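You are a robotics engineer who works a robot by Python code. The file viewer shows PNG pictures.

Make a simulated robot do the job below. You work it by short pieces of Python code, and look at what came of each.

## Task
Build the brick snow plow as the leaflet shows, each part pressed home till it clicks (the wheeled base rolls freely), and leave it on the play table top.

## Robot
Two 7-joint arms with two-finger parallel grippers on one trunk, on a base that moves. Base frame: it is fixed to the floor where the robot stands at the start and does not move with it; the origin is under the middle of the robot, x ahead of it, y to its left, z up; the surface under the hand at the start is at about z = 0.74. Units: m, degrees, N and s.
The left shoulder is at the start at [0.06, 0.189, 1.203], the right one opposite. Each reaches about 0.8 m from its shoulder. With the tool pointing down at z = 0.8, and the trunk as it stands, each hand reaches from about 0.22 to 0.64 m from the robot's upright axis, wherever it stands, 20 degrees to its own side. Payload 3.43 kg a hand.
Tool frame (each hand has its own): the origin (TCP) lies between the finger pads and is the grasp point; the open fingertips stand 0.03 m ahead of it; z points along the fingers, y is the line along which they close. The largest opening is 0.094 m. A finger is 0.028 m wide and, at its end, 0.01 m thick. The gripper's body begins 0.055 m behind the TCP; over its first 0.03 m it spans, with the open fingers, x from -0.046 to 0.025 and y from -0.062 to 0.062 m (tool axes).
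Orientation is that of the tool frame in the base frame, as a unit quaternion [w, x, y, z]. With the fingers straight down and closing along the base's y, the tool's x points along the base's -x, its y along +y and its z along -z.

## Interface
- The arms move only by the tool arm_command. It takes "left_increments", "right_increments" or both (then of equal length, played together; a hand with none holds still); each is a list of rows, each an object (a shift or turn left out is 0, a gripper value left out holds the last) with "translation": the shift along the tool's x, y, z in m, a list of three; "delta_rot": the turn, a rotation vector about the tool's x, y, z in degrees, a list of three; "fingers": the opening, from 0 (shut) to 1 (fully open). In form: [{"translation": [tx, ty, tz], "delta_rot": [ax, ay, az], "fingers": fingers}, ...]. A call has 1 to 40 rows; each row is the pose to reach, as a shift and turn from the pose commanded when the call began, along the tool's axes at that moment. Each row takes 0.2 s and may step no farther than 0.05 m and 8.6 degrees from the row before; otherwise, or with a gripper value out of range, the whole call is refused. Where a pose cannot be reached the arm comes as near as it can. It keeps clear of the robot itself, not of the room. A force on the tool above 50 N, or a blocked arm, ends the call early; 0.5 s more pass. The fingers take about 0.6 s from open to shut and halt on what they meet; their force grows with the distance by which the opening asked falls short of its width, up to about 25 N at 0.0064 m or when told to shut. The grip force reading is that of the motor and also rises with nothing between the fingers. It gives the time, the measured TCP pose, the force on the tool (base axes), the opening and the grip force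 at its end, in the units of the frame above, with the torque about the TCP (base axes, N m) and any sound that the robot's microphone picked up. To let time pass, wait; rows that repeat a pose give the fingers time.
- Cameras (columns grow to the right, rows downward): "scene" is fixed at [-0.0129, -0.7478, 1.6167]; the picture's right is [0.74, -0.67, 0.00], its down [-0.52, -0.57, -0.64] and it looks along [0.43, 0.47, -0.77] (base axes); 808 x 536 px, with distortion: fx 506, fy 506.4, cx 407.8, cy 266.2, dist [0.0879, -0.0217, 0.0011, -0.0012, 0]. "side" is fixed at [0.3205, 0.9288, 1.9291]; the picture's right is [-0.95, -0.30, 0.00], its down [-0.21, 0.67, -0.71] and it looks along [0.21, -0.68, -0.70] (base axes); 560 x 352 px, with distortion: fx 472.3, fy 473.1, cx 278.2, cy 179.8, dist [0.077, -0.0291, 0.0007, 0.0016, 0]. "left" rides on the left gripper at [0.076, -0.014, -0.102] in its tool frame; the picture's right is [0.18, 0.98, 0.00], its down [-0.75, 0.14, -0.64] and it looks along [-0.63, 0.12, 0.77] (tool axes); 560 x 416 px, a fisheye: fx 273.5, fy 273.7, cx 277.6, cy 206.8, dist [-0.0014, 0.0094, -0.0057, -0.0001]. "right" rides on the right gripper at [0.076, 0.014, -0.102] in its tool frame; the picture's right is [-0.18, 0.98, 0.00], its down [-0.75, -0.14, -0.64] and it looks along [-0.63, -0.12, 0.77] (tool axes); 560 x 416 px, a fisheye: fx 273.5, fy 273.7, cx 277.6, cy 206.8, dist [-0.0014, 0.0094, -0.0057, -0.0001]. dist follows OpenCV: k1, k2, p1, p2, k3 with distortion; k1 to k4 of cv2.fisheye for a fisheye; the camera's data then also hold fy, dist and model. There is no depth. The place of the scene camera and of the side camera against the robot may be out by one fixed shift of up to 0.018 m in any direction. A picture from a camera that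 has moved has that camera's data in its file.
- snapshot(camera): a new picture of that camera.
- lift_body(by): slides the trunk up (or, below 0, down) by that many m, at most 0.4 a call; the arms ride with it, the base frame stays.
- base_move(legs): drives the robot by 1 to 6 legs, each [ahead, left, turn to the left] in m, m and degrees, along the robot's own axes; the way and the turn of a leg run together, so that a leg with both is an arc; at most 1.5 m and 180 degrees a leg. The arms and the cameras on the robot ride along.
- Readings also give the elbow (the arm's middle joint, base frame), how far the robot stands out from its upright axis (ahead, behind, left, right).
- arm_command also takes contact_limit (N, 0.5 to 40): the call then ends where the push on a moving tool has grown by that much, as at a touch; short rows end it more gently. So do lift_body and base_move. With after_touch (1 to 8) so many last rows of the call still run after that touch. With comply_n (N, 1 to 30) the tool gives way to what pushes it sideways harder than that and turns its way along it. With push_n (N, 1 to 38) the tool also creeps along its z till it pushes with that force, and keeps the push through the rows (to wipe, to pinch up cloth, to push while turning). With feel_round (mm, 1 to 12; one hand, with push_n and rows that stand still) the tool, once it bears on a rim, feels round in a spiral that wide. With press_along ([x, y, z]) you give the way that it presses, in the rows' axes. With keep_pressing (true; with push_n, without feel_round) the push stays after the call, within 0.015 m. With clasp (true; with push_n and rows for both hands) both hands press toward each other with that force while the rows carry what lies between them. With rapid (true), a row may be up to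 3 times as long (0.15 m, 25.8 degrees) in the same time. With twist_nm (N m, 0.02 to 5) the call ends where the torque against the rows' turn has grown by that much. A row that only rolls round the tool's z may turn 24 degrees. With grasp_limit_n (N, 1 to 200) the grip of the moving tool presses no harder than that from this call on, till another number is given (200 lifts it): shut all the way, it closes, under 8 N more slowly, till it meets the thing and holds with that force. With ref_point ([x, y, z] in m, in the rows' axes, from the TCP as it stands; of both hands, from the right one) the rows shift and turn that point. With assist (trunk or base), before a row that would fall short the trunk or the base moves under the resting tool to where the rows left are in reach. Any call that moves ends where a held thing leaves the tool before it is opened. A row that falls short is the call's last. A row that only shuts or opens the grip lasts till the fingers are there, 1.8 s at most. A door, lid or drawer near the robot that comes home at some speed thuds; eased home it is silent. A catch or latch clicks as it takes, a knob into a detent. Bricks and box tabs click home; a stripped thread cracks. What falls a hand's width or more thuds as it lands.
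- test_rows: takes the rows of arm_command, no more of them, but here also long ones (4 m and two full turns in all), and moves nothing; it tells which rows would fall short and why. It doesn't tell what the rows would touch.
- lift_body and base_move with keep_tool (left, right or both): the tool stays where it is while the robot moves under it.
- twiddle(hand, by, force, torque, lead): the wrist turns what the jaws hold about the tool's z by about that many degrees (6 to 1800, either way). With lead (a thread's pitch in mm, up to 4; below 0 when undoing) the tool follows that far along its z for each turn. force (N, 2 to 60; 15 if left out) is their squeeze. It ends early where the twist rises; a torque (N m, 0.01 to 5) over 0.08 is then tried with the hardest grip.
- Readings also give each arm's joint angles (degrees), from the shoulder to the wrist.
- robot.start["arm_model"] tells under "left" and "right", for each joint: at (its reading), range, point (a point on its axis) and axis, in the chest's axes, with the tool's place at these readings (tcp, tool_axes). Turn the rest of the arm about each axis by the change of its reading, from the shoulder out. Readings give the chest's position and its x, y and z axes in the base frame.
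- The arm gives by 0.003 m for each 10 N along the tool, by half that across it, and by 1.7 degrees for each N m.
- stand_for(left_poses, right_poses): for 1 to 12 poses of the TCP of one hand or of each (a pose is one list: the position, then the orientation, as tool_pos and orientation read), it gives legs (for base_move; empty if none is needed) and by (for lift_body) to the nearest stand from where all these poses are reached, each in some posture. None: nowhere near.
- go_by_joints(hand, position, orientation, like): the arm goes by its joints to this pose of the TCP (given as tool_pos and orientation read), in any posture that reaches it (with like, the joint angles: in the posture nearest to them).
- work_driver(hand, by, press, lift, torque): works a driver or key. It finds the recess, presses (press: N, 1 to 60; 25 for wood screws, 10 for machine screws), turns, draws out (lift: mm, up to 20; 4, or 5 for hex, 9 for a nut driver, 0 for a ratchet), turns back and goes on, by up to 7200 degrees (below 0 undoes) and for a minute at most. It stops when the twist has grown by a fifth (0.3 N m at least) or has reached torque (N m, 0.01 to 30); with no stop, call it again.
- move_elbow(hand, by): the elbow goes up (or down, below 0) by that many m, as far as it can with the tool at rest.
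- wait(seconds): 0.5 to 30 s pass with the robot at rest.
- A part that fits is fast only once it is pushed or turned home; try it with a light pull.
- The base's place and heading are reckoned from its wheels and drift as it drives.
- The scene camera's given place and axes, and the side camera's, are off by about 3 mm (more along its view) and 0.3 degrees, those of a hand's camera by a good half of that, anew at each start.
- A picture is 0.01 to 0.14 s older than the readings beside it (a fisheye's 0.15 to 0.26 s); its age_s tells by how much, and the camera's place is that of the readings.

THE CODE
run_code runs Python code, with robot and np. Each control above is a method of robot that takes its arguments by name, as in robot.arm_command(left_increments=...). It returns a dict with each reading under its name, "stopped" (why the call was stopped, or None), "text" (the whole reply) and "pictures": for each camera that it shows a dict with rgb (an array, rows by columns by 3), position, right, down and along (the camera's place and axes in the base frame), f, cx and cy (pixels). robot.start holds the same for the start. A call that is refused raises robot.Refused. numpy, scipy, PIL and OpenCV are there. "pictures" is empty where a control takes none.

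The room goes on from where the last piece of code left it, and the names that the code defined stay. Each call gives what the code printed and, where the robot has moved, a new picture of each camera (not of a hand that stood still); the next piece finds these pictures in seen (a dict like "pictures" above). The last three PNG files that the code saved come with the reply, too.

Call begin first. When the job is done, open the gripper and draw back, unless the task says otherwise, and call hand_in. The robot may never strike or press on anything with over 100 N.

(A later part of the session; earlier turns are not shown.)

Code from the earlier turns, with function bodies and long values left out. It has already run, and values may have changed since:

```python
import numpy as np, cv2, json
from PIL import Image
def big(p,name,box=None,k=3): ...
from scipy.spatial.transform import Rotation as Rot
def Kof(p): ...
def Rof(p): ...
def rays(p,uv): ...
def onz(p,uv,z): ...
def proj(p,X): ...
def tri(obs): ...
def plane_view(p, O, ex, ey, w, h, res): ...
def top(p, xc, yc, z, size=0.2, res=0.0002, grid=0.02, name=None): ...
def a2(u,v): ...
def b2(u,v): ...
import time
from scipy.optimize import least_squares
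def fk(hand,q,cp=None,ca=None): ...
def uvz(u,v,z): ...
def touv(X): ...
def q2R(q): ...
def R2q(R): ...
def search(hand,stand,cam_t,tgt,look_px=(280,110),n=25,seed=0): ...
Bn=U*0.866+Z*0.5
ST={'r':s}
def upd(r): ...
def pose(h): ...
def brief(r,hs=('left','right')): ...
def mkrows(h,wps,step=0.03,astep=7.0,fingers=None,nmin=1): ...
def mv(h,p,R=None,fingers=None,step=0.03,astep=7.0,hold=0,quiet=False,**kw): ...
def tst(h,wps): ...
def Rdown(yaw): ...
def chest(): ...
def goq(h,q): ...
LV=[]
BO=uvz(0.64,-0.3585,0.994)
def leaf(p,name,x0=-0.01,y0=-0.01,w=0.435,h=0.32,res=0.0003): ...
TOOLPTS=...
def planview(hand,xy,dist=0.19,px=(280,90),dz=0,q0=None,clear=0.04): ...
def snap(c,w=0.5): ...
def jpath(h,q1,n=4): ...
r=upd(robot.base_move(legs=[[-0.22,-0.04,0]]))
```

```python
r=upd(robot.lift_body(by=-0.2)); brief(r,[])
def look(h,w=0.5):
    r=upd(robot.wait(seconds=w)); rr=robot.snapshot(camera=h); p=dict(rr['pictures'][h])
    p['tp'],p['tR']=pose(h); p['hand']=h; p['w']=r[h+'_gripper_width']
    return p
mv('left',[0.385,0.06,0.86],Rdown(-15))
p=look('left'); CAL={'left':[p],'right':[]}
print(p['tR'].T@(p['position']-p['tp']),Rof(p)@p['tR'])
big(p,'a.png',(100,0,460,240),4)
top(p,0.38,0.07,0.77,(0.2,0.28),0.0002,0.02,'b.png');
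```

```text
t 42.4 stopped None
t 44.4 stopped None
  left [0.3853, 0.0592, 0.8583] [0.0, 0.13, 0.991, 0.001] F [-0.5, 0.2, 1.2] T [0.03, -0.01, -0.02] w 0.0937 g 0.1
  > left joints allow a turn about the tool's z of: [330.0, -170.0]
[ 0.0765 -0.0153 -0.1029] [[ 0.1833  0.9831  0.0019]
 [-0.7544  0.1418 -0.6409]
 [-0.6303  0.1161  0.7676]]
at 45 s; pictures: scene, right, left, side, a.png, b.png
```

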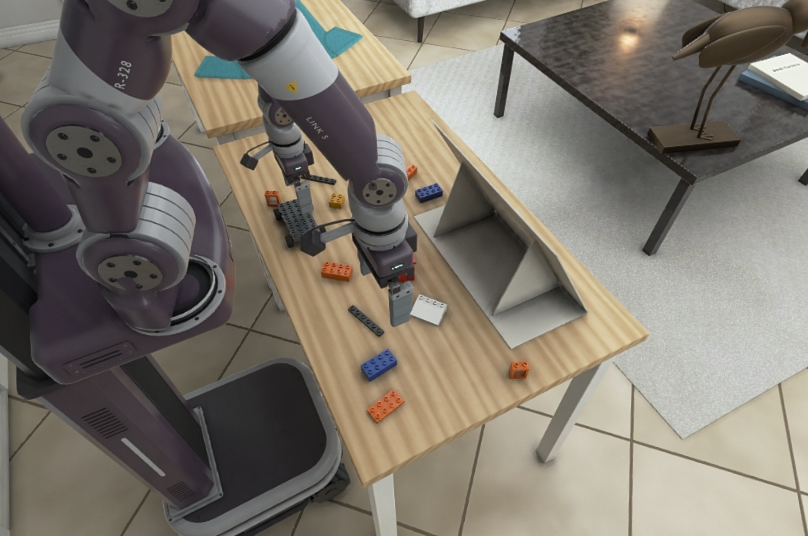

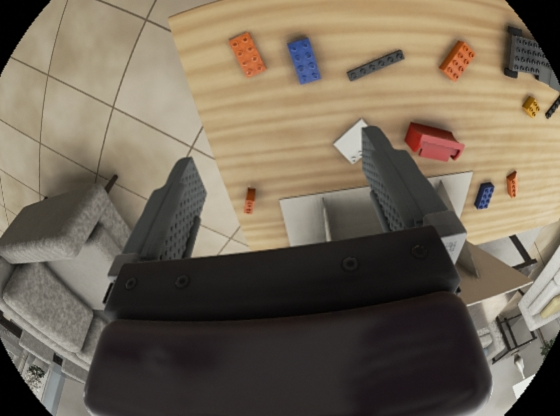

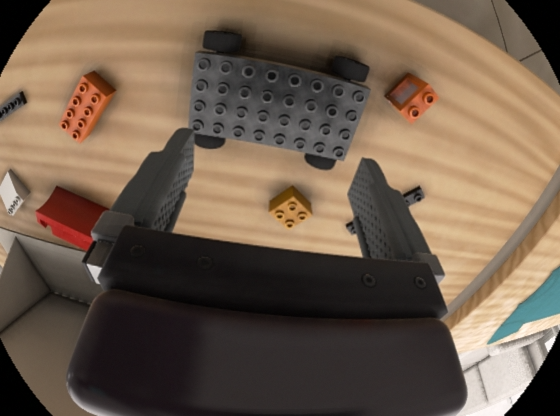

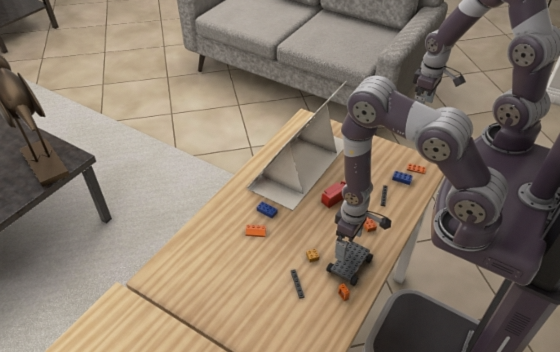

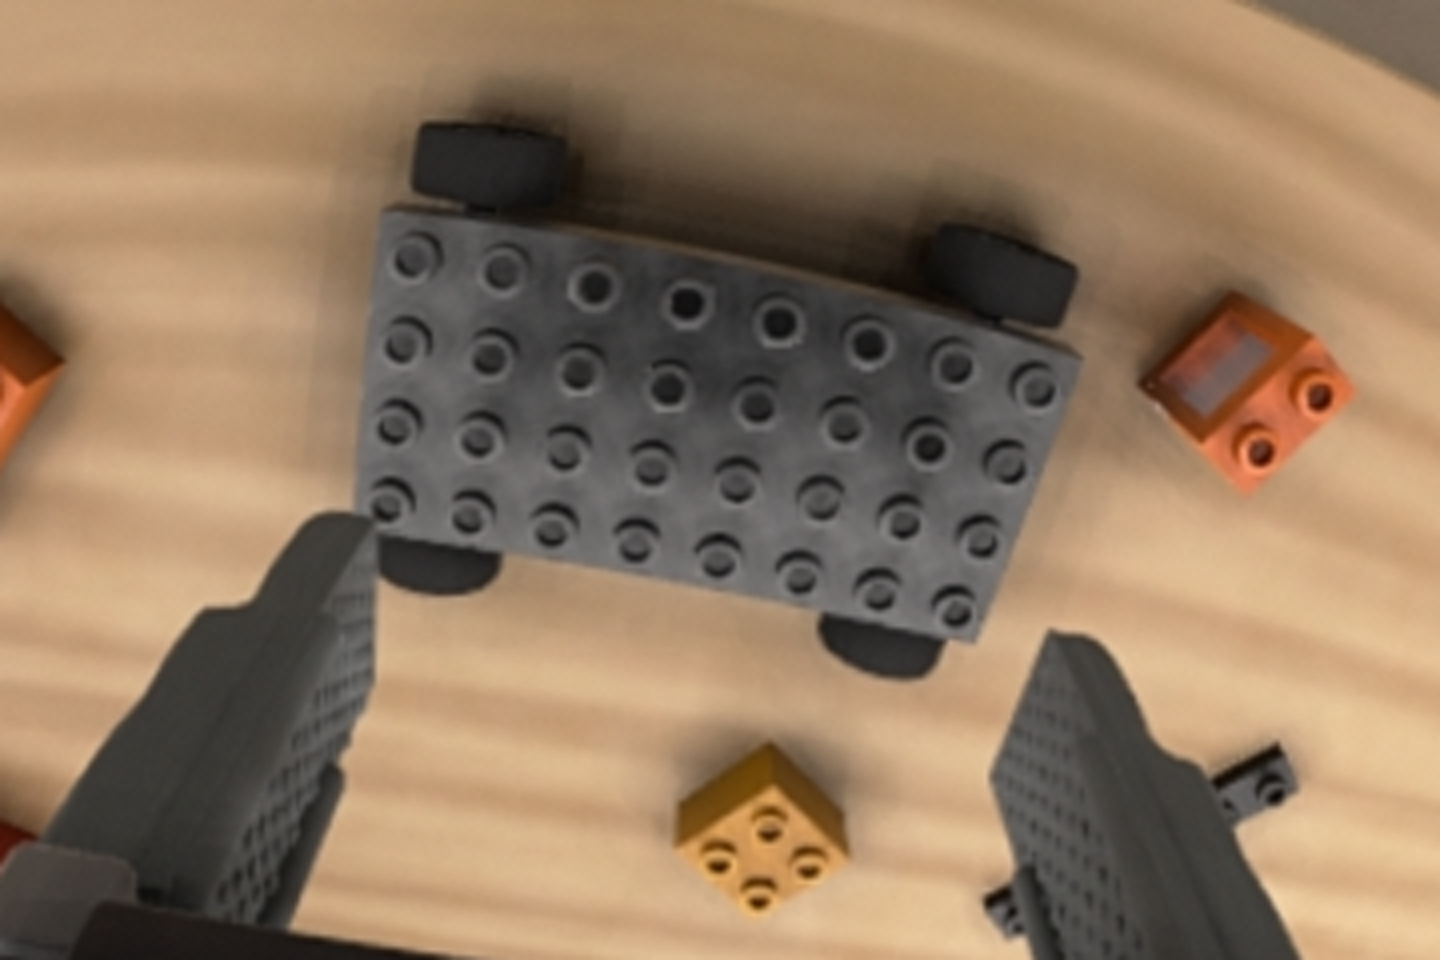

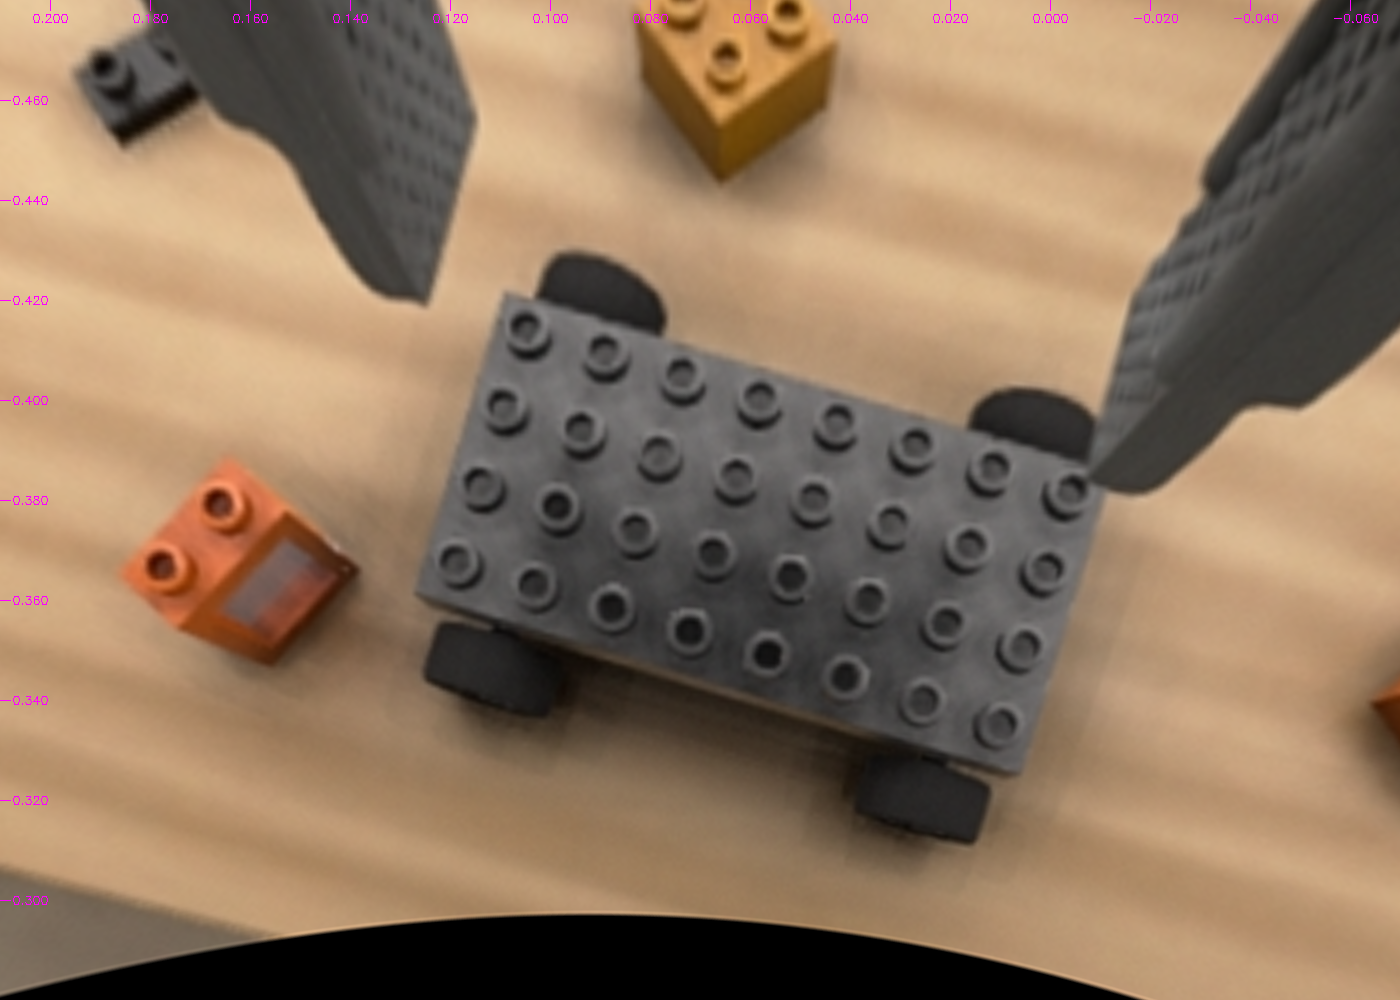

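```python
Bx=np.array([0.372,0.058,0.77])
def Rt(yaw,tx=0,ty=0):
    return Rdown(yaw)@Rot.from_euler('xy',[tx,ty],degrees=True).as_matrix()
def calpose(yaw,tx,ty,d,ox=0.01,oy=0):
    R=Rt(yaw,tx,ty); return Bx-R@np.array([ox,oy,d]),R
for a in [(-15,0,0,0.07),(-60,0,0,0.08),(-105,0,0,0.075),(-105,0,-20,0.09),(-60,15,0,0.1),(-15,0,-20,0.09),(30,0,0,0.08),(75,0,0,0.075),(120,0,0,0.09),(165,0,0,0.08),(100,0,0,0.14)]:
    pp,R=calpose(*a); r=mv('left',pp,R,quiet=True)
    p=look('left'); CAL['left'].append(p)
    print(a,(p['tp']-pp).round(4),np.degrees(Rot.from_matrix(R.T@p['tR']).as_rotvec()).round(2),(p['tR'].T@(p['position']-p['tp'])).round(4))
def sheet(ps,name,box=(0,0,560,260),cols=3):
    ims=[p['rgb'][box[1]:box[3],box[0]:box[2]] for p in ps]
    while len(ims)%cols: ims.append(ims[0]*0)
    Image.fromarray(np.vstack([np.hstack(ims[i:i+cols]) for i in range(0,len(ims),cols)])).save(name)
sheet(CAL['left'],'a.png')
```

```text
(-15, 0, 0, 0.07) [ 0.0006 -0.0001  0.0021] [-0.11  0.01 -0.05] [ 0.077  -0.0139 -0.1018]
(-60, 0, 0, 0.08) [-0.0019  0.0023  0.002 ] [ 0.26 -0.02  0.16] [ 0.0751 -0.0152 -0.1014]
(-105, 0, 0, 0.075) [ 0.0018 -0.0001 -0.0002] [-0.11 -0.23 -0.05] [ 0.076  -0.0151 -0.1005]
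(-105, 0, -20, 0.09) [-0.0001 -0.0012 -0.0001] [ 0.06  0.18 -0.24] [ 0.0766 -0.0144 -0.1026]
(-60, 15, 0, 0.1) [-0.0004  0.0012 -0.0023] [-0.13 -0.2   0.19] [ 0.0768 -0.0151 -0.1011]
(-15, 0, -20, 0.09) [-0.0009 -0.0004  0.0004] [0.07 0.01 0.16] [ 0.077  -0.0144 -0.1028]
(30, 0, 0, 0.08) [-0.001   0.0003 -0.0006] [ 0.    0.   -0.13] [ 0.0774 -0.0148 -0.1024]
(75, 0, 0, 0.075) [-0.0003 -0.0016 -0.0004] [-0.09 -0.07  0.27] [ 0.0764 -0.016  -0.1043]
(120, 0, 0, 0.09) [0.002  0.0007 0.0014] [-0.1   0.06 -0.25] [ 0.076  -0.0141 -0.1023]
(165, 0, 0, 0.08) [-0.0001 -0.0008  0.0003] [0.13 0.1  0.06] [ 0.0757 -0.013  -0.1023]
(100, 0, 0, 0.14) [-0.0007  0.0018  0.0003] [-0.01  0.16 -0.14] [ 0.077  -0.0141 -0.1023]
at 70 s; pictures: scene, left, side, a.png
```

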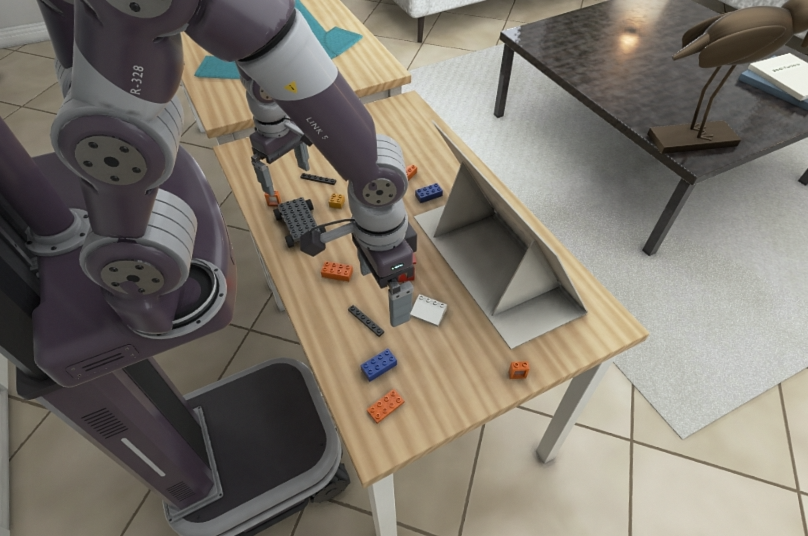

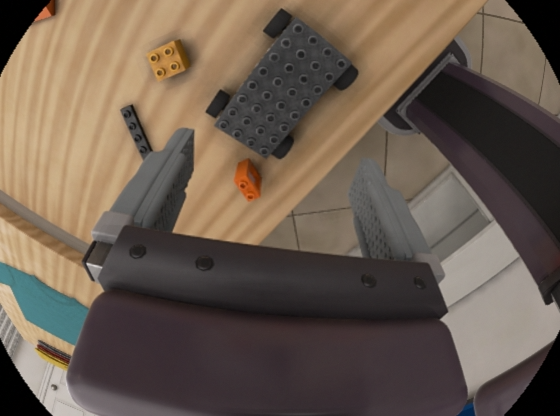

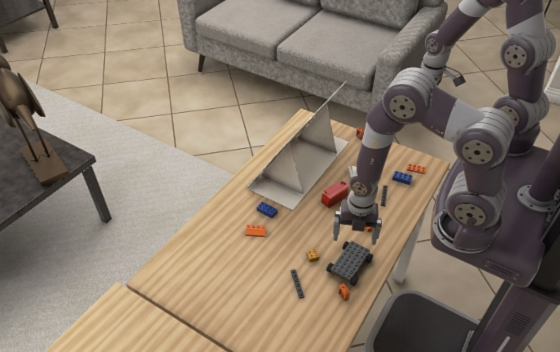

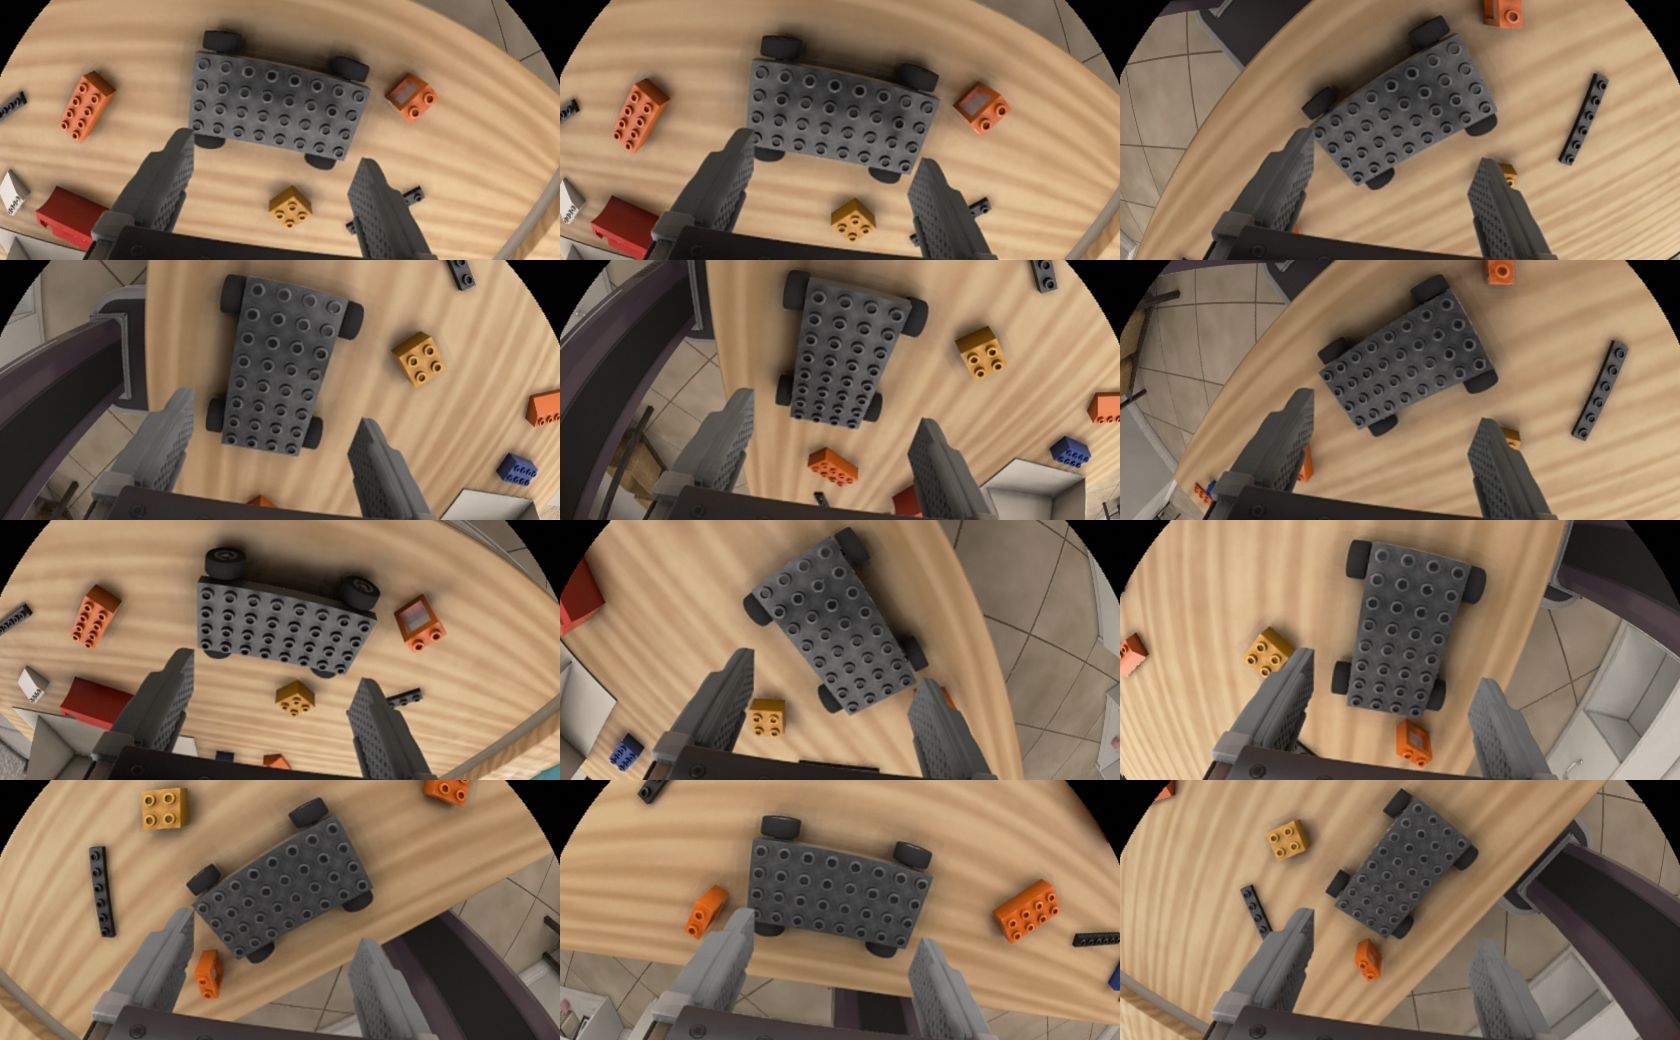

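```python
PARK={'left':(np.array([0.45,0.30,1.02]),Rdown(-15)),'right':(np.array([0.27,-0.40,1.03]),Rdown(-15))}
mv('left',*PARK['left'],quiet=True)
mv('right',[0.36,-0.05,0.98],Rdown(-15),quiet=True)
for a in [(-15,0,0,0.08),(-60,0,0,0.08),(-105,0,0,0.075),(-150,0,0,0.09),(-60,15,0,0.1),(-15,0,-20,0.09),(30,0,0,0.08),(75,0,0,0.075),(75,0,-20,0.09),(120,0,0,0.09),(165,0,0,0.08),(100,0,0,0.14)]:
    pp,R=calpose(*a); r=mv('right',pp,R,quiet=True)
    p=look('right'); CAL['right'].append(p)
    print(a,(p['tp']-pp).round(4),np.degrees(Rot.from_matrix(R.T@p['tR']).as_rotvec()).round(2),(p['tR'].T@(p['position']-p['tp'])).round(4))
sheet(CAL['right'],'a.png')
```

```text
(-15, 0, 0, 0.08) [0.0027 0.0021 0.0031] [-0.23  0.03  0.06] [ 0.0764  0.0132 -0.103 ]
(-60, 0, 0, 0.08) [-0.0009 -0.0011 -0.0023] [ 0.06  0.1  -0.41] [ 0.0764  0.0156 -0.1009]
(-105, 0, 0, 0.075) [-0.0007  0.0006  0.0009] [-0.07  0.09  0.11] [ 0.0753  0.0152 -0.1011]
(-150, 0, 0, 0.09) [ 0.0024 -0.003  -0.0077] [  1.01  -0.21 -16.52] [ 0.0772  0.0162 -0.103 ]
(-60, 15, 0, 0.1) [-0.003  -0.0016 -0.0003] [-1.34  0.86  6.89] [ 0.0752  0.0125 -0.103 ]
(-15, 0, -20, 0.09) [-0.0015  0.0002  0.002 ] [-0.27  0.05  0.22] [ 0.0772  0.013  -0.1012]
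(30, 0, 0, 0.08) [ 0.0015 -0.0002 -0.0024] [ 0.33  0.09 -0.27] [ 0.0771  0.0152 -0.1013]
(75, 0, 0, 0.075) [-0.0016  0.0012  0.0007] [-0.23  0.11  0.21] [ 0.0768  0.0139 -0.1018]
(75, 0, -20, 0.09) [ 0.0003  0.0003 -0.0016] [ 0.09 -0.22 -0.24] [ 0.0761  0.0146 -0.1033]
(120, 0, 0, 0.09) [-0.0005 -0.0018  0.0018] [-0.3   0.17  0.26] [ 0.0761  0.0141 -0.1016]
(165, 0, 0, 0.08) [ 0.0008  0.0011 -0.0018] [ 0.33 -0.16 -0.18] [ 0.0767  0.0154 -0.1027]
(100, 0, 0, 0.14) [ 0.0013 -0.0003  0.0004] [ 0.19 -0.31 -0.07] [ 0.0771  0.0142 -0.1016]
at 108 s; pictures: scene, right, left, side, a.png
```

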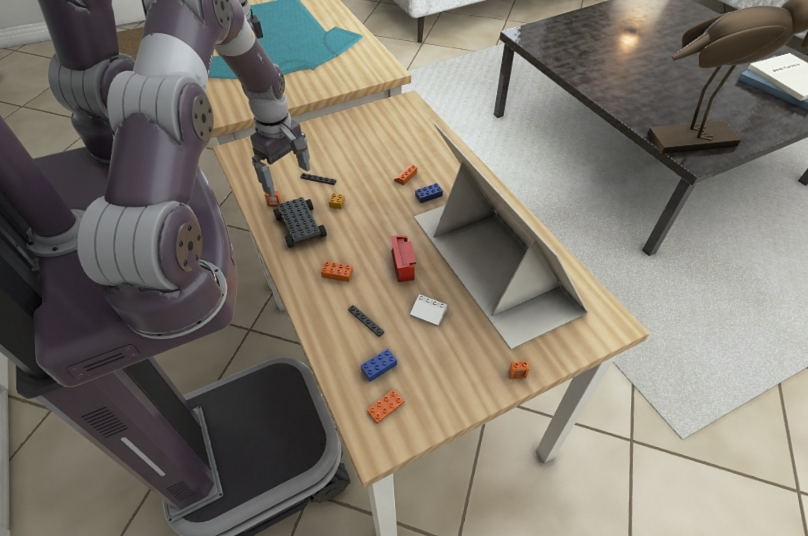

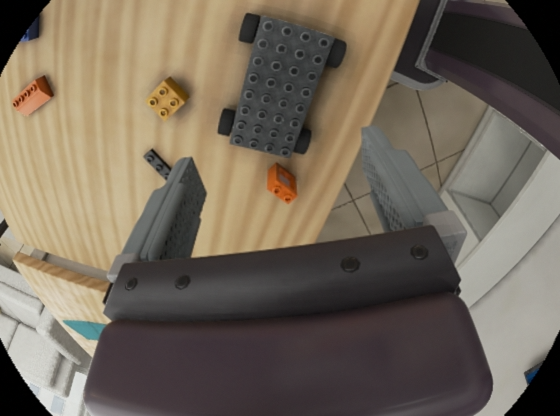

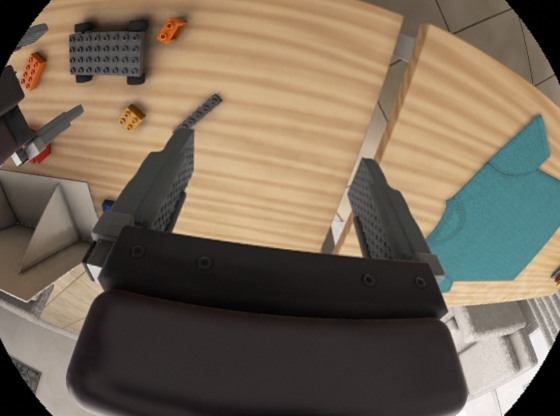

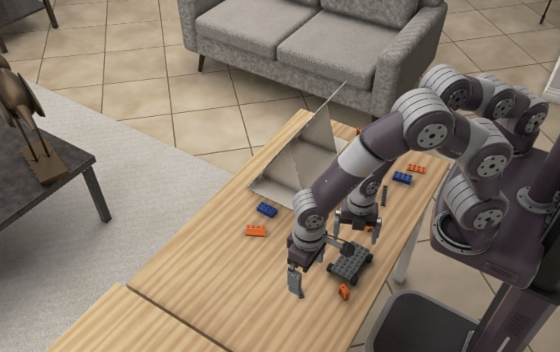

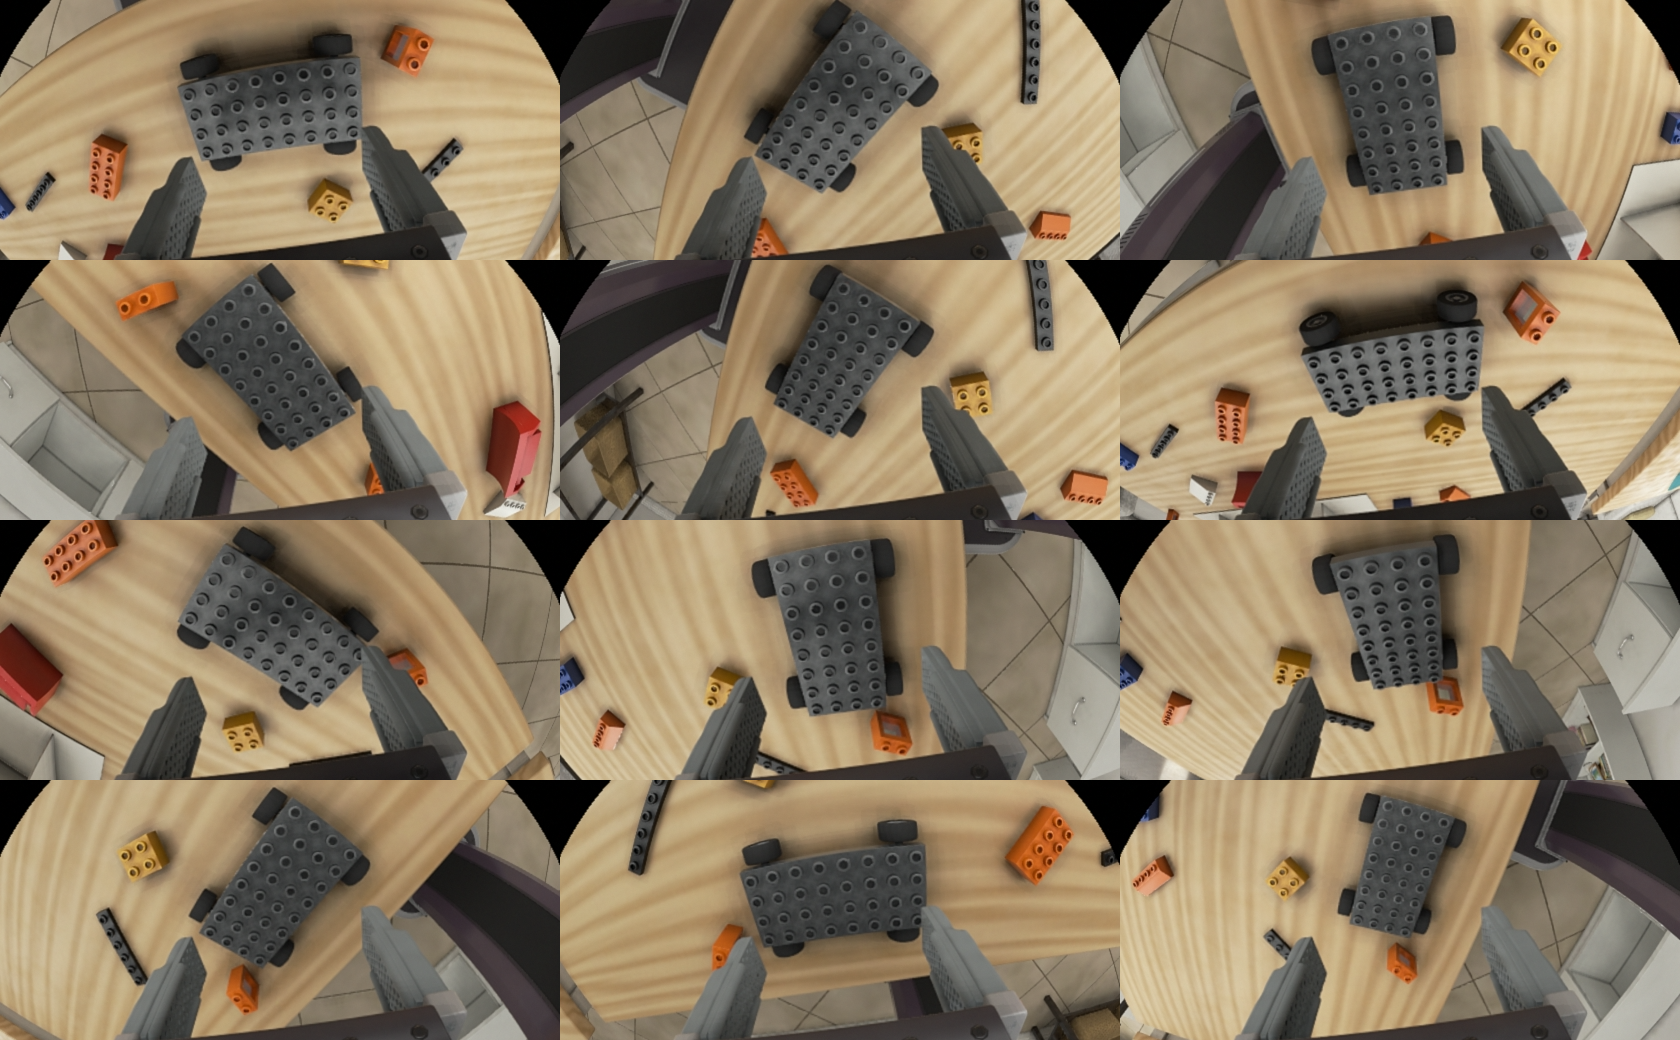

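```python
src=r'''
from scipy import ndimage as ndi
PIT=0.016; SH=0.0034; SRO=0.0048; SRI=0.003; SHOLE=0.0034
def T_(p=(0,0,0),R=None):
    T=np.eye(4); T[:3,3]=p
    if R is not None: T[:3,:3]=R
    return T
def Tz(x,y,z,yaw=0): return T_((x,y,z),Rot.from_euler('z',yaw,degrees=True).as_matrix())
def Tinv(T): return T_(-T[:3,:3].T@T[:3,3],T[:3,:3].T)
def Tv(v): return T_(v[:3],Rot.from_rotvec(v[3:6]).as_matrix())
def vT(T): return np.r_[T[:3,3],Rot.from_matrix(T[:3,:3]).as_rotvec()]
def Tp(T,X): return np.array(X,float)@T[:3,:3].T+T[:3,3]
def show(T):
    e=Rot.from_matrix(T[:3,:3]).as_euler('ZYX',degrees=True)
    return 'mm %s yaw %.2f pitch %.2f roll %.2f'%((T[:3,3]*1000).round(2),e[0],e[1],e[2])
from scipy.spatial import ConvexHull
def hull(V):
    V=np.array(V,float); h=ConvexHull(V); E=[]
    for e in h.equations:
        if not any(np.allclose(e,f,atol=1e-6) for f in E): E.append(e)
    return dict(V=V,E=np.array(E))
def box(x0,x1,y0,y1,z0,z1): return hull([[x,y,z] for x in(x0,x1) for y in(y0,y1) for z in(z0,z1)])
def grid(nx,ny,z,x0=0,y0=0): return np.array([[x0+(i-(nx-1)/2)*PIT,y0+(j-(ny-1)/2)*PIT,z] for i in range(nx) for j in range(ny)])
GAP=0.0001
def brick(nx,ny,h): return dict(bodies=[box(-nx*PIT/2+GAP,nx*PIT/2-GAP,-ny*PIT/2+GAP,ny*PIT/2-GAP,-h,0)],studs=grid(nx,ny,0),h=h)
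def cast_body(b,o,d):
    E=b['E']; den=d@E[:,:3].T.astype(np.float32); num=-(E[:,:3]@o+E[:,3]).astype(np.float32)
    with np.errstate(divide='ignore',invalid='ignore'): t=num/den
    tin=np.where(den<0,t,-np.inf); tout=np.where(den>0,t,np.inf).min(1)
    f=tin.argmax(1); ti=tin.max(1)
    return np.where((ti<tout)&(ti>0),ti,np.inf),f
def cast_part(m,o,d):
    n=len(d); t=np.full(n,np.inf,np.float32); lab=np.full(n,-1); k=0; nx=np.zeros(n,np.float32); ny=np.zeros(n,np.float32)
    for b in m['bodies']:
        tb,f=cast_body(b,o,d); w=tb<t; t[w]=tb[w]; lab[w]=4+k+f[w]; k+=len(b['E'])
    S=m.get('studs')
    if S is not None and len(S):
        z=S[0,2]; dz=np.minimum(d[:,2],-1e-6); t1=(z+SH-o[2])/dz; t0=(z-o[2])/dz
        pm=o[:2]+d[:,:2]*((t0+t1)/2)[:,None]
        lo=S[:,:2].min(0); hi=S[:,:2].max(0)
        c=np.clip(lo+np.round((pm-lo)/PIT)*PIT,lo,hi)
        oc=o[:2]-c; a=(d[:,:2]**2).sum(1)+1e-12; bq=(oc*d[:,:2]).sum(1); cc=(oc**2).sum(1)
        r1=np.linalg.norm(oc+d[:,:2]*t1[:,None],axis=1)
        ts=np.full(n,np.inf); ls=np.full(n,-1)
        w=(r1<SRO)&(r1>=SRI); ts[w]=t1[w]; ls[w]=0
        ti=(-bq+np.sqrt(np.maximum(bq*bq-a*(cc-SRI**2),0)))/a; tb=(z+SH-SHOLE-o[2])/dz
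        w=(r1<SRI); ts[w]=t1[w]; ls[w]=np.where(ti<tb,2,3)[w]
        disc=bq*bq-a*(cc-SRO**2); to=(-bq-np.sqrt(np.maximum(disc,0)))/a
        w=(r1>=SRO)&(disc>0)&(to>t1)&(to<t0); ts[w]=to[w]; ls[w]=1
        nn=(oc+d[:,:2]*np.where(ls==1,to,ti)[:,None])/np.where(ls==1,SRO,SRI)[:,None]
        w=(ts<t)&(ts>0); t[w]=ts[w]; lab[w]=ls[w]; nx[w]=nn[w,0]; ny[w]=nn[w,1]
    return t,lab,nx,ny
def gripper(w):
    B=[]
    for sg in(-1,1):
        B.append(hull([[x,sg*y,z] for x in(-0.014,0.014) for y,z in[(w/2,0.03),(w/2+0.010,0.03),(w/2+0.013,0.0),(w/2,-0.06),(w/2+0.013,-0.06)]]))
        B.append(hull([[x,sg*y,z] for x in(-0.0145,0.0145) for y,z in[(w/2,0.006),(w/2+0.016,0.006),(w/2,-0.06),(w/2+0.018,-0.06)]]))
    B.append(box(-0.046,0.022,-0.062,0.062,-0.09,-0.053))
    return dict(bodies=B)
CAM0=dict(f=273.5,fy=273.7,cx=277.6,cy=206.8,dist=np.array([-0.0014,0.0094,-0.0057,-0.0001]),model='fisheye',position=np.zeros(3),right=np.array([1.,0,0]),down=np.array([0,1.,0]),along=np.array([0,0,1.]))
SS=3
_u,_v=np.meshgrid((np.arange(560*SS)-(SS-1)/2)/SS,(np.arange(416*SS)-(SS-1)/2)/SS)
RAYS=rays(CAM0,np.c_[_u.ravel(),_v.ravel()]).reshape(416*SS,560*SS,3).astype(np.float32)
RAY1=RAYS[1::SS,1::SS]
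def Tcam(p):
    A=Rof(p).T; u,_,vt=np.linalg.svd(A); return T_(p['position'],u@vt)
def camT(T,rgb=None):
    c=dict(CAM0); c.update(position=T[:3,3],right=T[:3,0],down=T[:3,1],along=T[:3,2],rgb=rgb); return c
def depth1(m,Tcm):
    Ti=Tinv(Tcm); d=RAY1.reshape(-1,3)@Ti[:3,:3].T.astype(np.float32)
    return cast_part(m,Ti[:3,3],d)[0].reshape(416,560)
def allV(parts): return np.concatenate([Tp(T,b['V']) for m,T in parts for b in m['bodies']])
def render(parts,Tcm,roi):
    x0,y0,x1,y1=roi; D=RAYS[y0*SS:y1*SS,x0*SS:x1*SS]; sh=D.shape[:2]; D=D.reshape(-1,3)
    t=np.full(len(D),np.inf,np.float32); lab=np.full(len(D),-1); nx=np.zeros(len(D),np.float32); ny=nx.copy()
    for i,(m,T) in enumerate(parts):
        Ti=Tinv(Tcm@T); tt,l,a,b=cast_part(m,Ti[:3,3],D@Ti[:3,:3].T.astype(np.float32))
        w=tt<t; t[w]=tt[w]; lab[w]=l[w]+100*i; nx[w]=a[w]; ny[w]=b[w]
    return t.reshape(sh),lab.reshape(sh),nx.reshape(sh),ny.reshape(sh)
def getroi(parts,Tcm,pad=12):
    V=Tp(Tcm,allV(parts)); 
    if len(V)<200: V=np.concatenate([V,((V[:,None]+V[None])/2).reshape(-1,3)])
    uv=proj(CAM0,V)
    return (int(max(0,uv[:,0].min()-pad)),int(max(0,uv[:,1].min()-pad)),int(min(560,uv[:,0].max()+pad)),int(min(416,uv[:,1].max()+pad)))
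def down(a): return cv2.resize(a.astype(np.float32),None,fx=1/SS,fy=1/SS,interpolation=cv2.INTER_AREA)
def fit(rgb,parts,Tcm,free='xyzabc',occ=None,sched=(1.5,1.5,1.0,0.5,0,0,0,0),psf=0.55,inner=False,Ff=None,prior=None):
    """Tcm: model in camera frame. free axes are those of the model frame (or Ff)."""
    if isinstance(parts,dict): parts=[(parts,np.eye(4))]
    idx=['xyzabc'.index(c) for c in free]; roi=getroi(parts,Tcm,14); x0,y0,x1,y1=roi
    I=(rgb[y0:y1,x0:x1].astype(np.float32)/255)
    valid=(ndi.minimum_filter(ndi.uniform_filter(rgb.max(2),3),5)>3)[y0:y1,x0:x1]
    T0=Tcm.copy()
    for ex in sched:
        t,lab,nx,ny=render(parts,Tcm,roi)
        F=[]
        ls,cn=np.unique(lab,return_counts=True)
        for l,c in zip(ls,cn):
            if l<0 or c<20: continue
            w=(lab==l); F.append(down(w))
            if l%100 in(1,2): F+= [down(w*nx),down(w*ny)]
        F=np.stack(F,-1)
        t1=ndi.minimum_filter(t[1::SS,1::SS],1); sil=np.isfinite(t1)
        ii=ndi.distance_transform_edt(~sil,return_distances=False,return_indices=True); tf=t1[ii[0],ii[1]]
        M=ndi.binary_erosion(sil,iterations=2) if inner else ndi.binary_dilation(sil,iterations=3+int(2*ex))
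        ok=valid.copy()
        if occ is not None:
            oc=occ[y0:y1,x0:x1]; ok&=~ndi.binary_dilation(oc<tf+(0.0 if True else 0),iterations=2)
        M&=ok; okf=(M if inner else ok).astype(np.float32)[...,None]
        def G(a,sg): return ndi.gaussian_filter(a,(sg,sg,0)) if sg>0 else a
        hs=2.5+2*ex
        n1=G(okf,ex)+1e-6; n2=G(okf,hs)+1e-6
        def bp(a): return G(a*okf,ex)/n1-G(a*okf,hs)/n2
        Fb=G(F,psf); A=bp(Fb)[M]; b=bp(I)[M]
        wt=np.ones(len(b))
        for it in range(3):
            co=np.linalg.solve((A*wt[:,None]).T@A+1e-4*np.eye(A.shape[1]),(A*wt[:,None]).T@b); res=b-A@co
            e=np.linalg.norm(res,axis=1); sc=2.5*np.median(e)+1e-4; wt=1/(1+(e/sc)**2)
        S=(Fb@co).astype(np.float32); gy,gx=np.gradient(S,axis=(0,1))
        X=RAY1[y0:y1,x0:x1]*tf[...,None]; X=X.reshape(-1,3); uv0=proj(CAM0,X); J=[]
        Fr=Tcm if Ff is None else T_(Tcm[:3,3],Ff)
        for k in idx:
            v=np.zeros(6); v[k]=1e-4 if k<3 else 1e-3
            duv=((proj(CAM0,Tp(Fr@Tv(v)@Tinv(Fr),X))-uv0)/v[k]).reshape(tf.shape+(2,))
            J.append(bp(-(gx*duv[...,:1]+gy*duv[...,1:]).astype(np.float32))[M])
        if not idx: break
        J=np.stack(J,-1)  # n,3,k
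        Aw=A*wt[:,None]; Hi=np.linalg.inv(Aw.T@A+1e-4*np.eye(A.shape[1]))
        for c in range(3): J[:,c]-=A@(Hi@(Aw.T@J[:,c]))
        H=np.einsum('nck,ncl,n->kl',J,J,wt); g=np.einsum('nck,nc,n->k',J,res,wt)
        dv=np.linalg.solve(H+np.diag(np.diag(H))*1e-5+1e-9*np.eye(len(idx)),g); v=np.zeros(6); v[idx]=dv
        sc=max(1,np.abs(v[:3]).max()/0.002,np.abs(v[3:]).max()/0.06); v/=sc
        Tcm=Fr@Tv(v)@Tinv(Fr)@Tcm
    q=1-(res**2).sum()/(b**2).sum()
    return Tcm,dict(q=round(float(q),3),res=float(np.sqrt((res**2).mean())),H=H if idx else None,last=(v*1000).round(2) if idx else None,n=int(M.sum()))
def overlay(rgb,items,name=None,roi=None,k=6,gain=1.0):
    """items: list of (parts,Tcm,color)"""
    items=[([(p,np.eye(4))] if isinstance(p,dict) else p,T,c) for p,T,c in items]
    if roi is None:
        R=np.array([getroi(p,T,15) for p,T,c in items]); roi=(R[:,0].min(),R[:,1].min(),R[:,2].max(),R[:,3].max())
    x0,y0,x1,y1=roi
    im=cv2.resize(rgb[y0:y1,x0:x1],None,fx=k,fy=k,interpolation=cv2.INTER_CUBIC)
    if gain!=1: im=(255*(im/255.)**(1/gain)).astype(np.uint8)
    u,v=np.meshgrid(x0+(np.arange(im.shape[1])-(k-1)/2)/k,y0+(np.arange(im.shape[0])-(k-1)/2)/k)
    D=rays(CAM0,np.c_[u.ravel(),v.ravel()]).astype(np.float32)
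    t=np.full(len(D),np.inf); lab=np.full(len(D),-1); j=0; cols=[]
    for parts,Tcm,c in items:
        for m,T in parts:
            Ti=Tinv(Tcm@T); tt,l,_,_=cast_part(m,Ti[:3,3],D@Ti[:3,:3].T.astype(np.float32)); l[l==3]=2
            w=tt<t; t[w]=tt[w]; lab[w]=l[w]+100*j; j+=1; cols.append(c)
    lab=lab.reshape(u.shape); l2=np.maximum(lab,np.maximum(np.roll(lab,1,0),np.roll(lab,1,1)))
    e=(lab!=np.roll(lab,1,0))|(lab!=np.roll(lab,1,1))
    im[e]=(0.35*im[e]+0.65*np.array(cols)[l2[e]//100]).astype(np.uint8)
    if name: Image.fromarray(im).save(name)
    return im
'''
open('vis.py','w').write(src); exec(src)
# nominal mounts: mean over readings
MN={}
for h in CAL:
    Ts=[Tinv(T_(p['tp'],p['tR']))@Tcam(p) for p in CAL[h]]
    MN[h]=T_(np.mean([T[:3,3] for T in Ts],0),Rot.from_matrix([T[:3,:3] for T in Ts]).mean().as_matrix()); print(MN[h])
BASE=brick(8,4,0.0064)
p=CAL['left'][0]
TB=Tz(0.3735,0.0565,0.768,74)
occ={h:depth1(gripper(0.094),Tinv(MN[h])) for h in MN}
t=time.time()
T,info=fit(p['rgb'],BASE,Tinv(Tcam(p))@TB,occ=occ['left']); print(time.time()-t,info['q'],info['last'],show(Tcam(p)@T))
overlay(p['rgb'],[(BASE,T,(0,255,0))],'a.png',gain=1.4)
overlay(p['rgb'],[(gripper(0.094),Tinv(MN['left']),(0,255,0))],'b.png',roi=(60,100,480,300),k=3);
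```

```text
[[ 0.1841 -0.7537 -0.6309  0.0765]
 [ 0.9829  0.1412  0.1181 -0.0146]
 [ 0.     -0.6419  0.7668 -0.1022]
 [ 0.      0.      0.      1.    ]]
[[-0.184  -0.7537 -0.6309  0.0765]
 [ 0.9829 -0.1409 -0.1184  0.0144]
 [ 0.0004 -0.6419  0.7667 -0.102 ]
 [ 0.      0.      0.      1.    ]]
3.127058982849121 0.654 [ 0.   -0.    0.    0.46  0.05 -0.04] mm [373.75  57.43 770.06] yaw 73.35 pitch -0.08 roll -0.09
at 108 s; pictures: a.png, b.png
```

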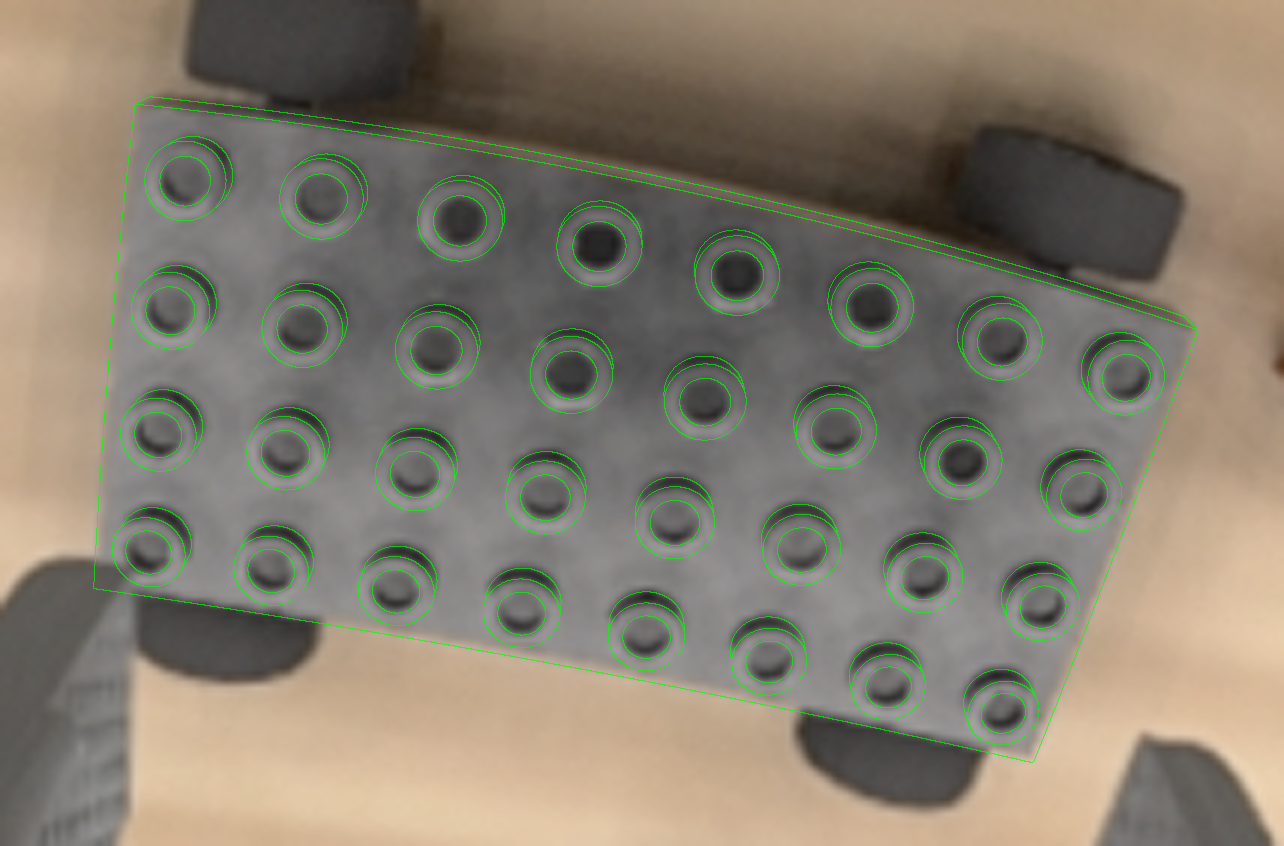

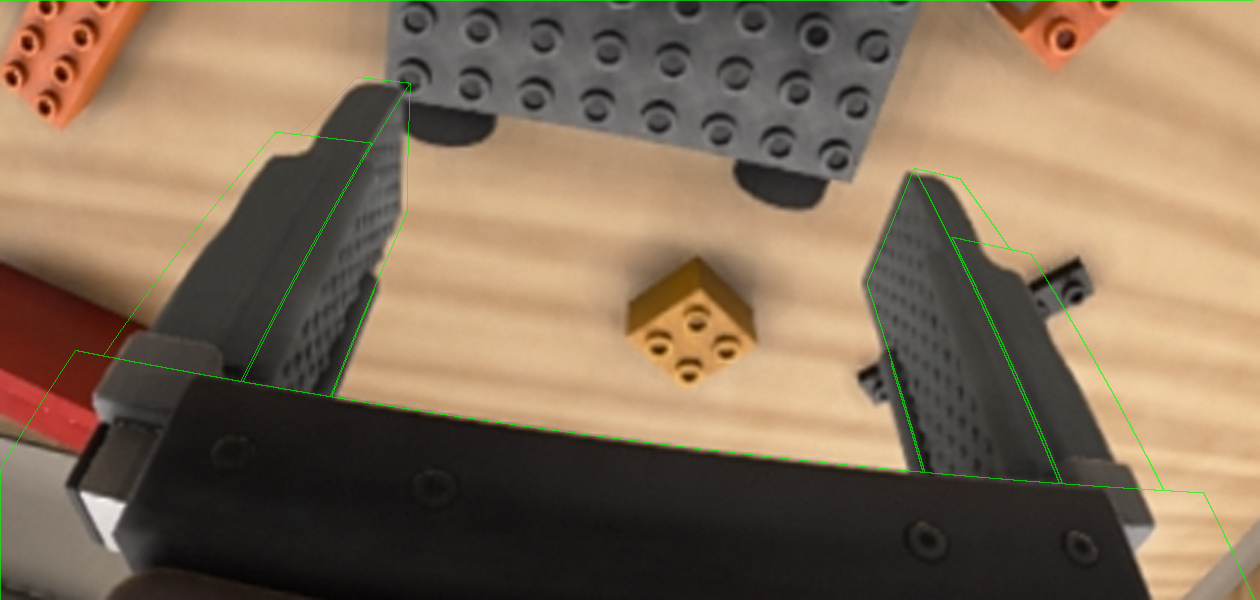

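```python
TB=Tcam(p)@T
import os; print(os.cpu_count())
for h in CAL:
    for p in CAL[h]:
        T,info=fit(p['rgb'],BASE,Tinv(Tcam(p))@TB,occ=occ[h],sched=(2,2,1.5,1,0.5,0,0)); p['Tcm']=T
        print(h,info['q'],show(Tcam(p)@T))
```

```text
2
left 0.654 mm [373.75  57.44 770.07] yaw 73.36 pitch -0.10 roll -0.17
left 0.673 mm [373.45  56.91 769.14] yaw 73.30 pitch -0.13 roll -0.08
left 0.687 mm [372.07  56.17 769.91] yaw 73.37 pitch 0.03 roll 0.09
left 0.306 mm [370.88  57.96 769.71] yaw 73.01 pitch -0.24 roll 0.02
left 0.721 mm [370.31  57.11 770.62] yaw 73.30 pitch -0.11 roll -0.13
left 0.549 mm [370.31  57.32 770.04] yaw 73.17 pitch -0.63 roll -0.48
left 0.816 mm [373.64  58.65 770.66] yaw 73.39 pitch -0.17 roll 0.16
left 0.666 mm [372.72  59.36 769.12] yaw 73.35 pitch -0.38 roll -0.10
left 0.68 mm [373.11  60.13 769.59] yaw 73.33 pitch 0.09 roll -0.26
left 0.166 mm [372.27  59.57 769.77] yaw 73.33 pitch 0.37 roll 0.17
left 0.147 mm [371.51  58.95 769.16] yaw 73.15 pitch -0.53 roll 0.95
left 0.181 mm [371.45  60.62 768.37] yaw 73.25 pitch -0.97 roll 1.55
right 0.679 mm [372.71  58.14 771.4 ] yaw 73.39 pitch 0.09 roll 0.10
right 0.647 mm [372.31  59.84 769.83] yaw 73.26 pitch 0.10 roll 0.14
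right 0.649 mm [372.24  57.84 770.82] yaw 73.35 pitch -0.18 roll 0.22
right 0.694 mm [372.5   58.43 770.82] yaw 73.38 pitch -0.11 roll 0.11
right 0.67 mm [370.88  57.06 771.49] yaw 73.21 pitch -0.28 roll 0.05
right 0.82 mm [372.62  57.78 771.15] yaw 73.33 pitch 0.22 roll 0.43
right 0.614 mm [370.43  59.01 769.71] yaw 73.52 pitch -0.01 roll 0.30
right 0.644 mm [371.83  59.73 770.7 ] yaw 73.43 pitch 0.10 roll -0.49
right 0.708 mm [371.38  59.63 771.85] yaw 73.42 pitch 0.29 roll -0.38
right 0.155 mm [372.42  57.86 771.66] yaw 73.43 pitch -0.20 roll 0.19
right 0.154 mm [372.4   57.16 770.77] yaw 73.38 pitch -0.13 roll 0.51
right 0.609 mm [372.35  58.48 770.18] yaw 73.36 pitch -0.09 roll -0.51
at 108 s; pictures: none, as the robot has not moved
```

```python
def toolT(p,a=0.5):
    A=T_(p['tp'],p['tR']); B=Tcam(p)@Tinv(MN[p['hand']])
    return A@Tv(a*vT(Tinv(A)@B))
def solve(a):
    def f(x):
        TBx=Tz(*x[:4]); out=[]
        for k,h in enumerate(['left','right']):
            M=Tv(x[4+6*k:10+6*k])@MN[h]
            for p in CAL[h]:
                W=toolT(p,a)@M@p['Tcm']; e=np.r_[(W[:3,3]-TBx[:3,3])/0.0005,Rot.from_matrix(W[:3,:3]@TBx[:3,:3].T).as_rotvec()/np.radians([0.3,0.3,0.1])]
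                out.append(e)
            out.append(x[4+6*k:10+6*k]/np.r_[[0.002]*3,[np.radians(0.2)]*3])
        return np.concatenate(out)
    r=least_squares(f,np.r_[0.372,0.058,0.77,73.3,np.zeros(12)],x_scale=np.r_[[1e-3]*3,0.1,[1e-3]*12],loss='soft_l1')
    e=f(r.x).reshape(-1,6); e=np.delete(e,[12,25],0)
    print(a,r.x[:4],'\n',r.x[4:10]*1000,'\n',r.x[10:]*1000,'\n rms mm/deg',e.std(0)*[.5,.5,.5,.3,.3,.1])
    return r.x
for a in (0,1,0.5): x=solve(a)
MC={h:Tv(x[4+6*k:10+6*k])@MN[h] for k,h in enumerate(['left','right'])}
TB=Tz(*x[:4])
for h in MC:
    print(h,MC[h][:3,3])
p=CAL['left'][8];overlay(p['rgb'],[(gripper(0.094),Tinv(MC['left']),(0,255,0))],'a.png',roi=(140,110,420,240),k=5);
p=CAL['right'][0];overlay(p['rgb'],[(gripper(0.094),Tinv(MC['right']),(0,255,0))],'b.png',roi=(140,110,420,240),k=5);
```

```text
0 [ 0.3721  0.0591  0.7724 73.2934] 
 [ 1.2283  0.7911 -2.8573  1.4428  1.4146 -0.2767] 
 [ 0.1776 -0.4041 -1.7023 -2.3931 -1.3311  1.4905] 
 rms mm/deg [0.7829 0.7294 0.8895 0.3083 0.3516 0.1052]
1 [ 0.372   0.0585  0.7725 73.3128] 
 [ 1.1464  0.843  -2.8619  2.2937  0.8188 -0.4237] 
 [ 0.1967 -0.4452 -1.6965 -2.4444 -1.6917  1.2387] 
 rms mm/deg [0.6013 0.7476 0.576  0.3505 0.3512 0.0914]
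0.5 [ 0.3719  0.0588  0.7728 73.3021] 
 [ 1.1432  0.7371 -3.148   1.8134  1.0295 -0.3089] 
 [ 0.179  -0.3663 -2.058  -2.5225 -1.4372  1.4053] 
 rms mm/deg [0.5481 0.6058 0.5932 0.3266 0.3495 0.0891]
left [ 0.0775 -0.0137 -0.1055]
right [ 0.0768  0.0139 -0.104 ]
at 108 s; pictures: a.png, b.png
```

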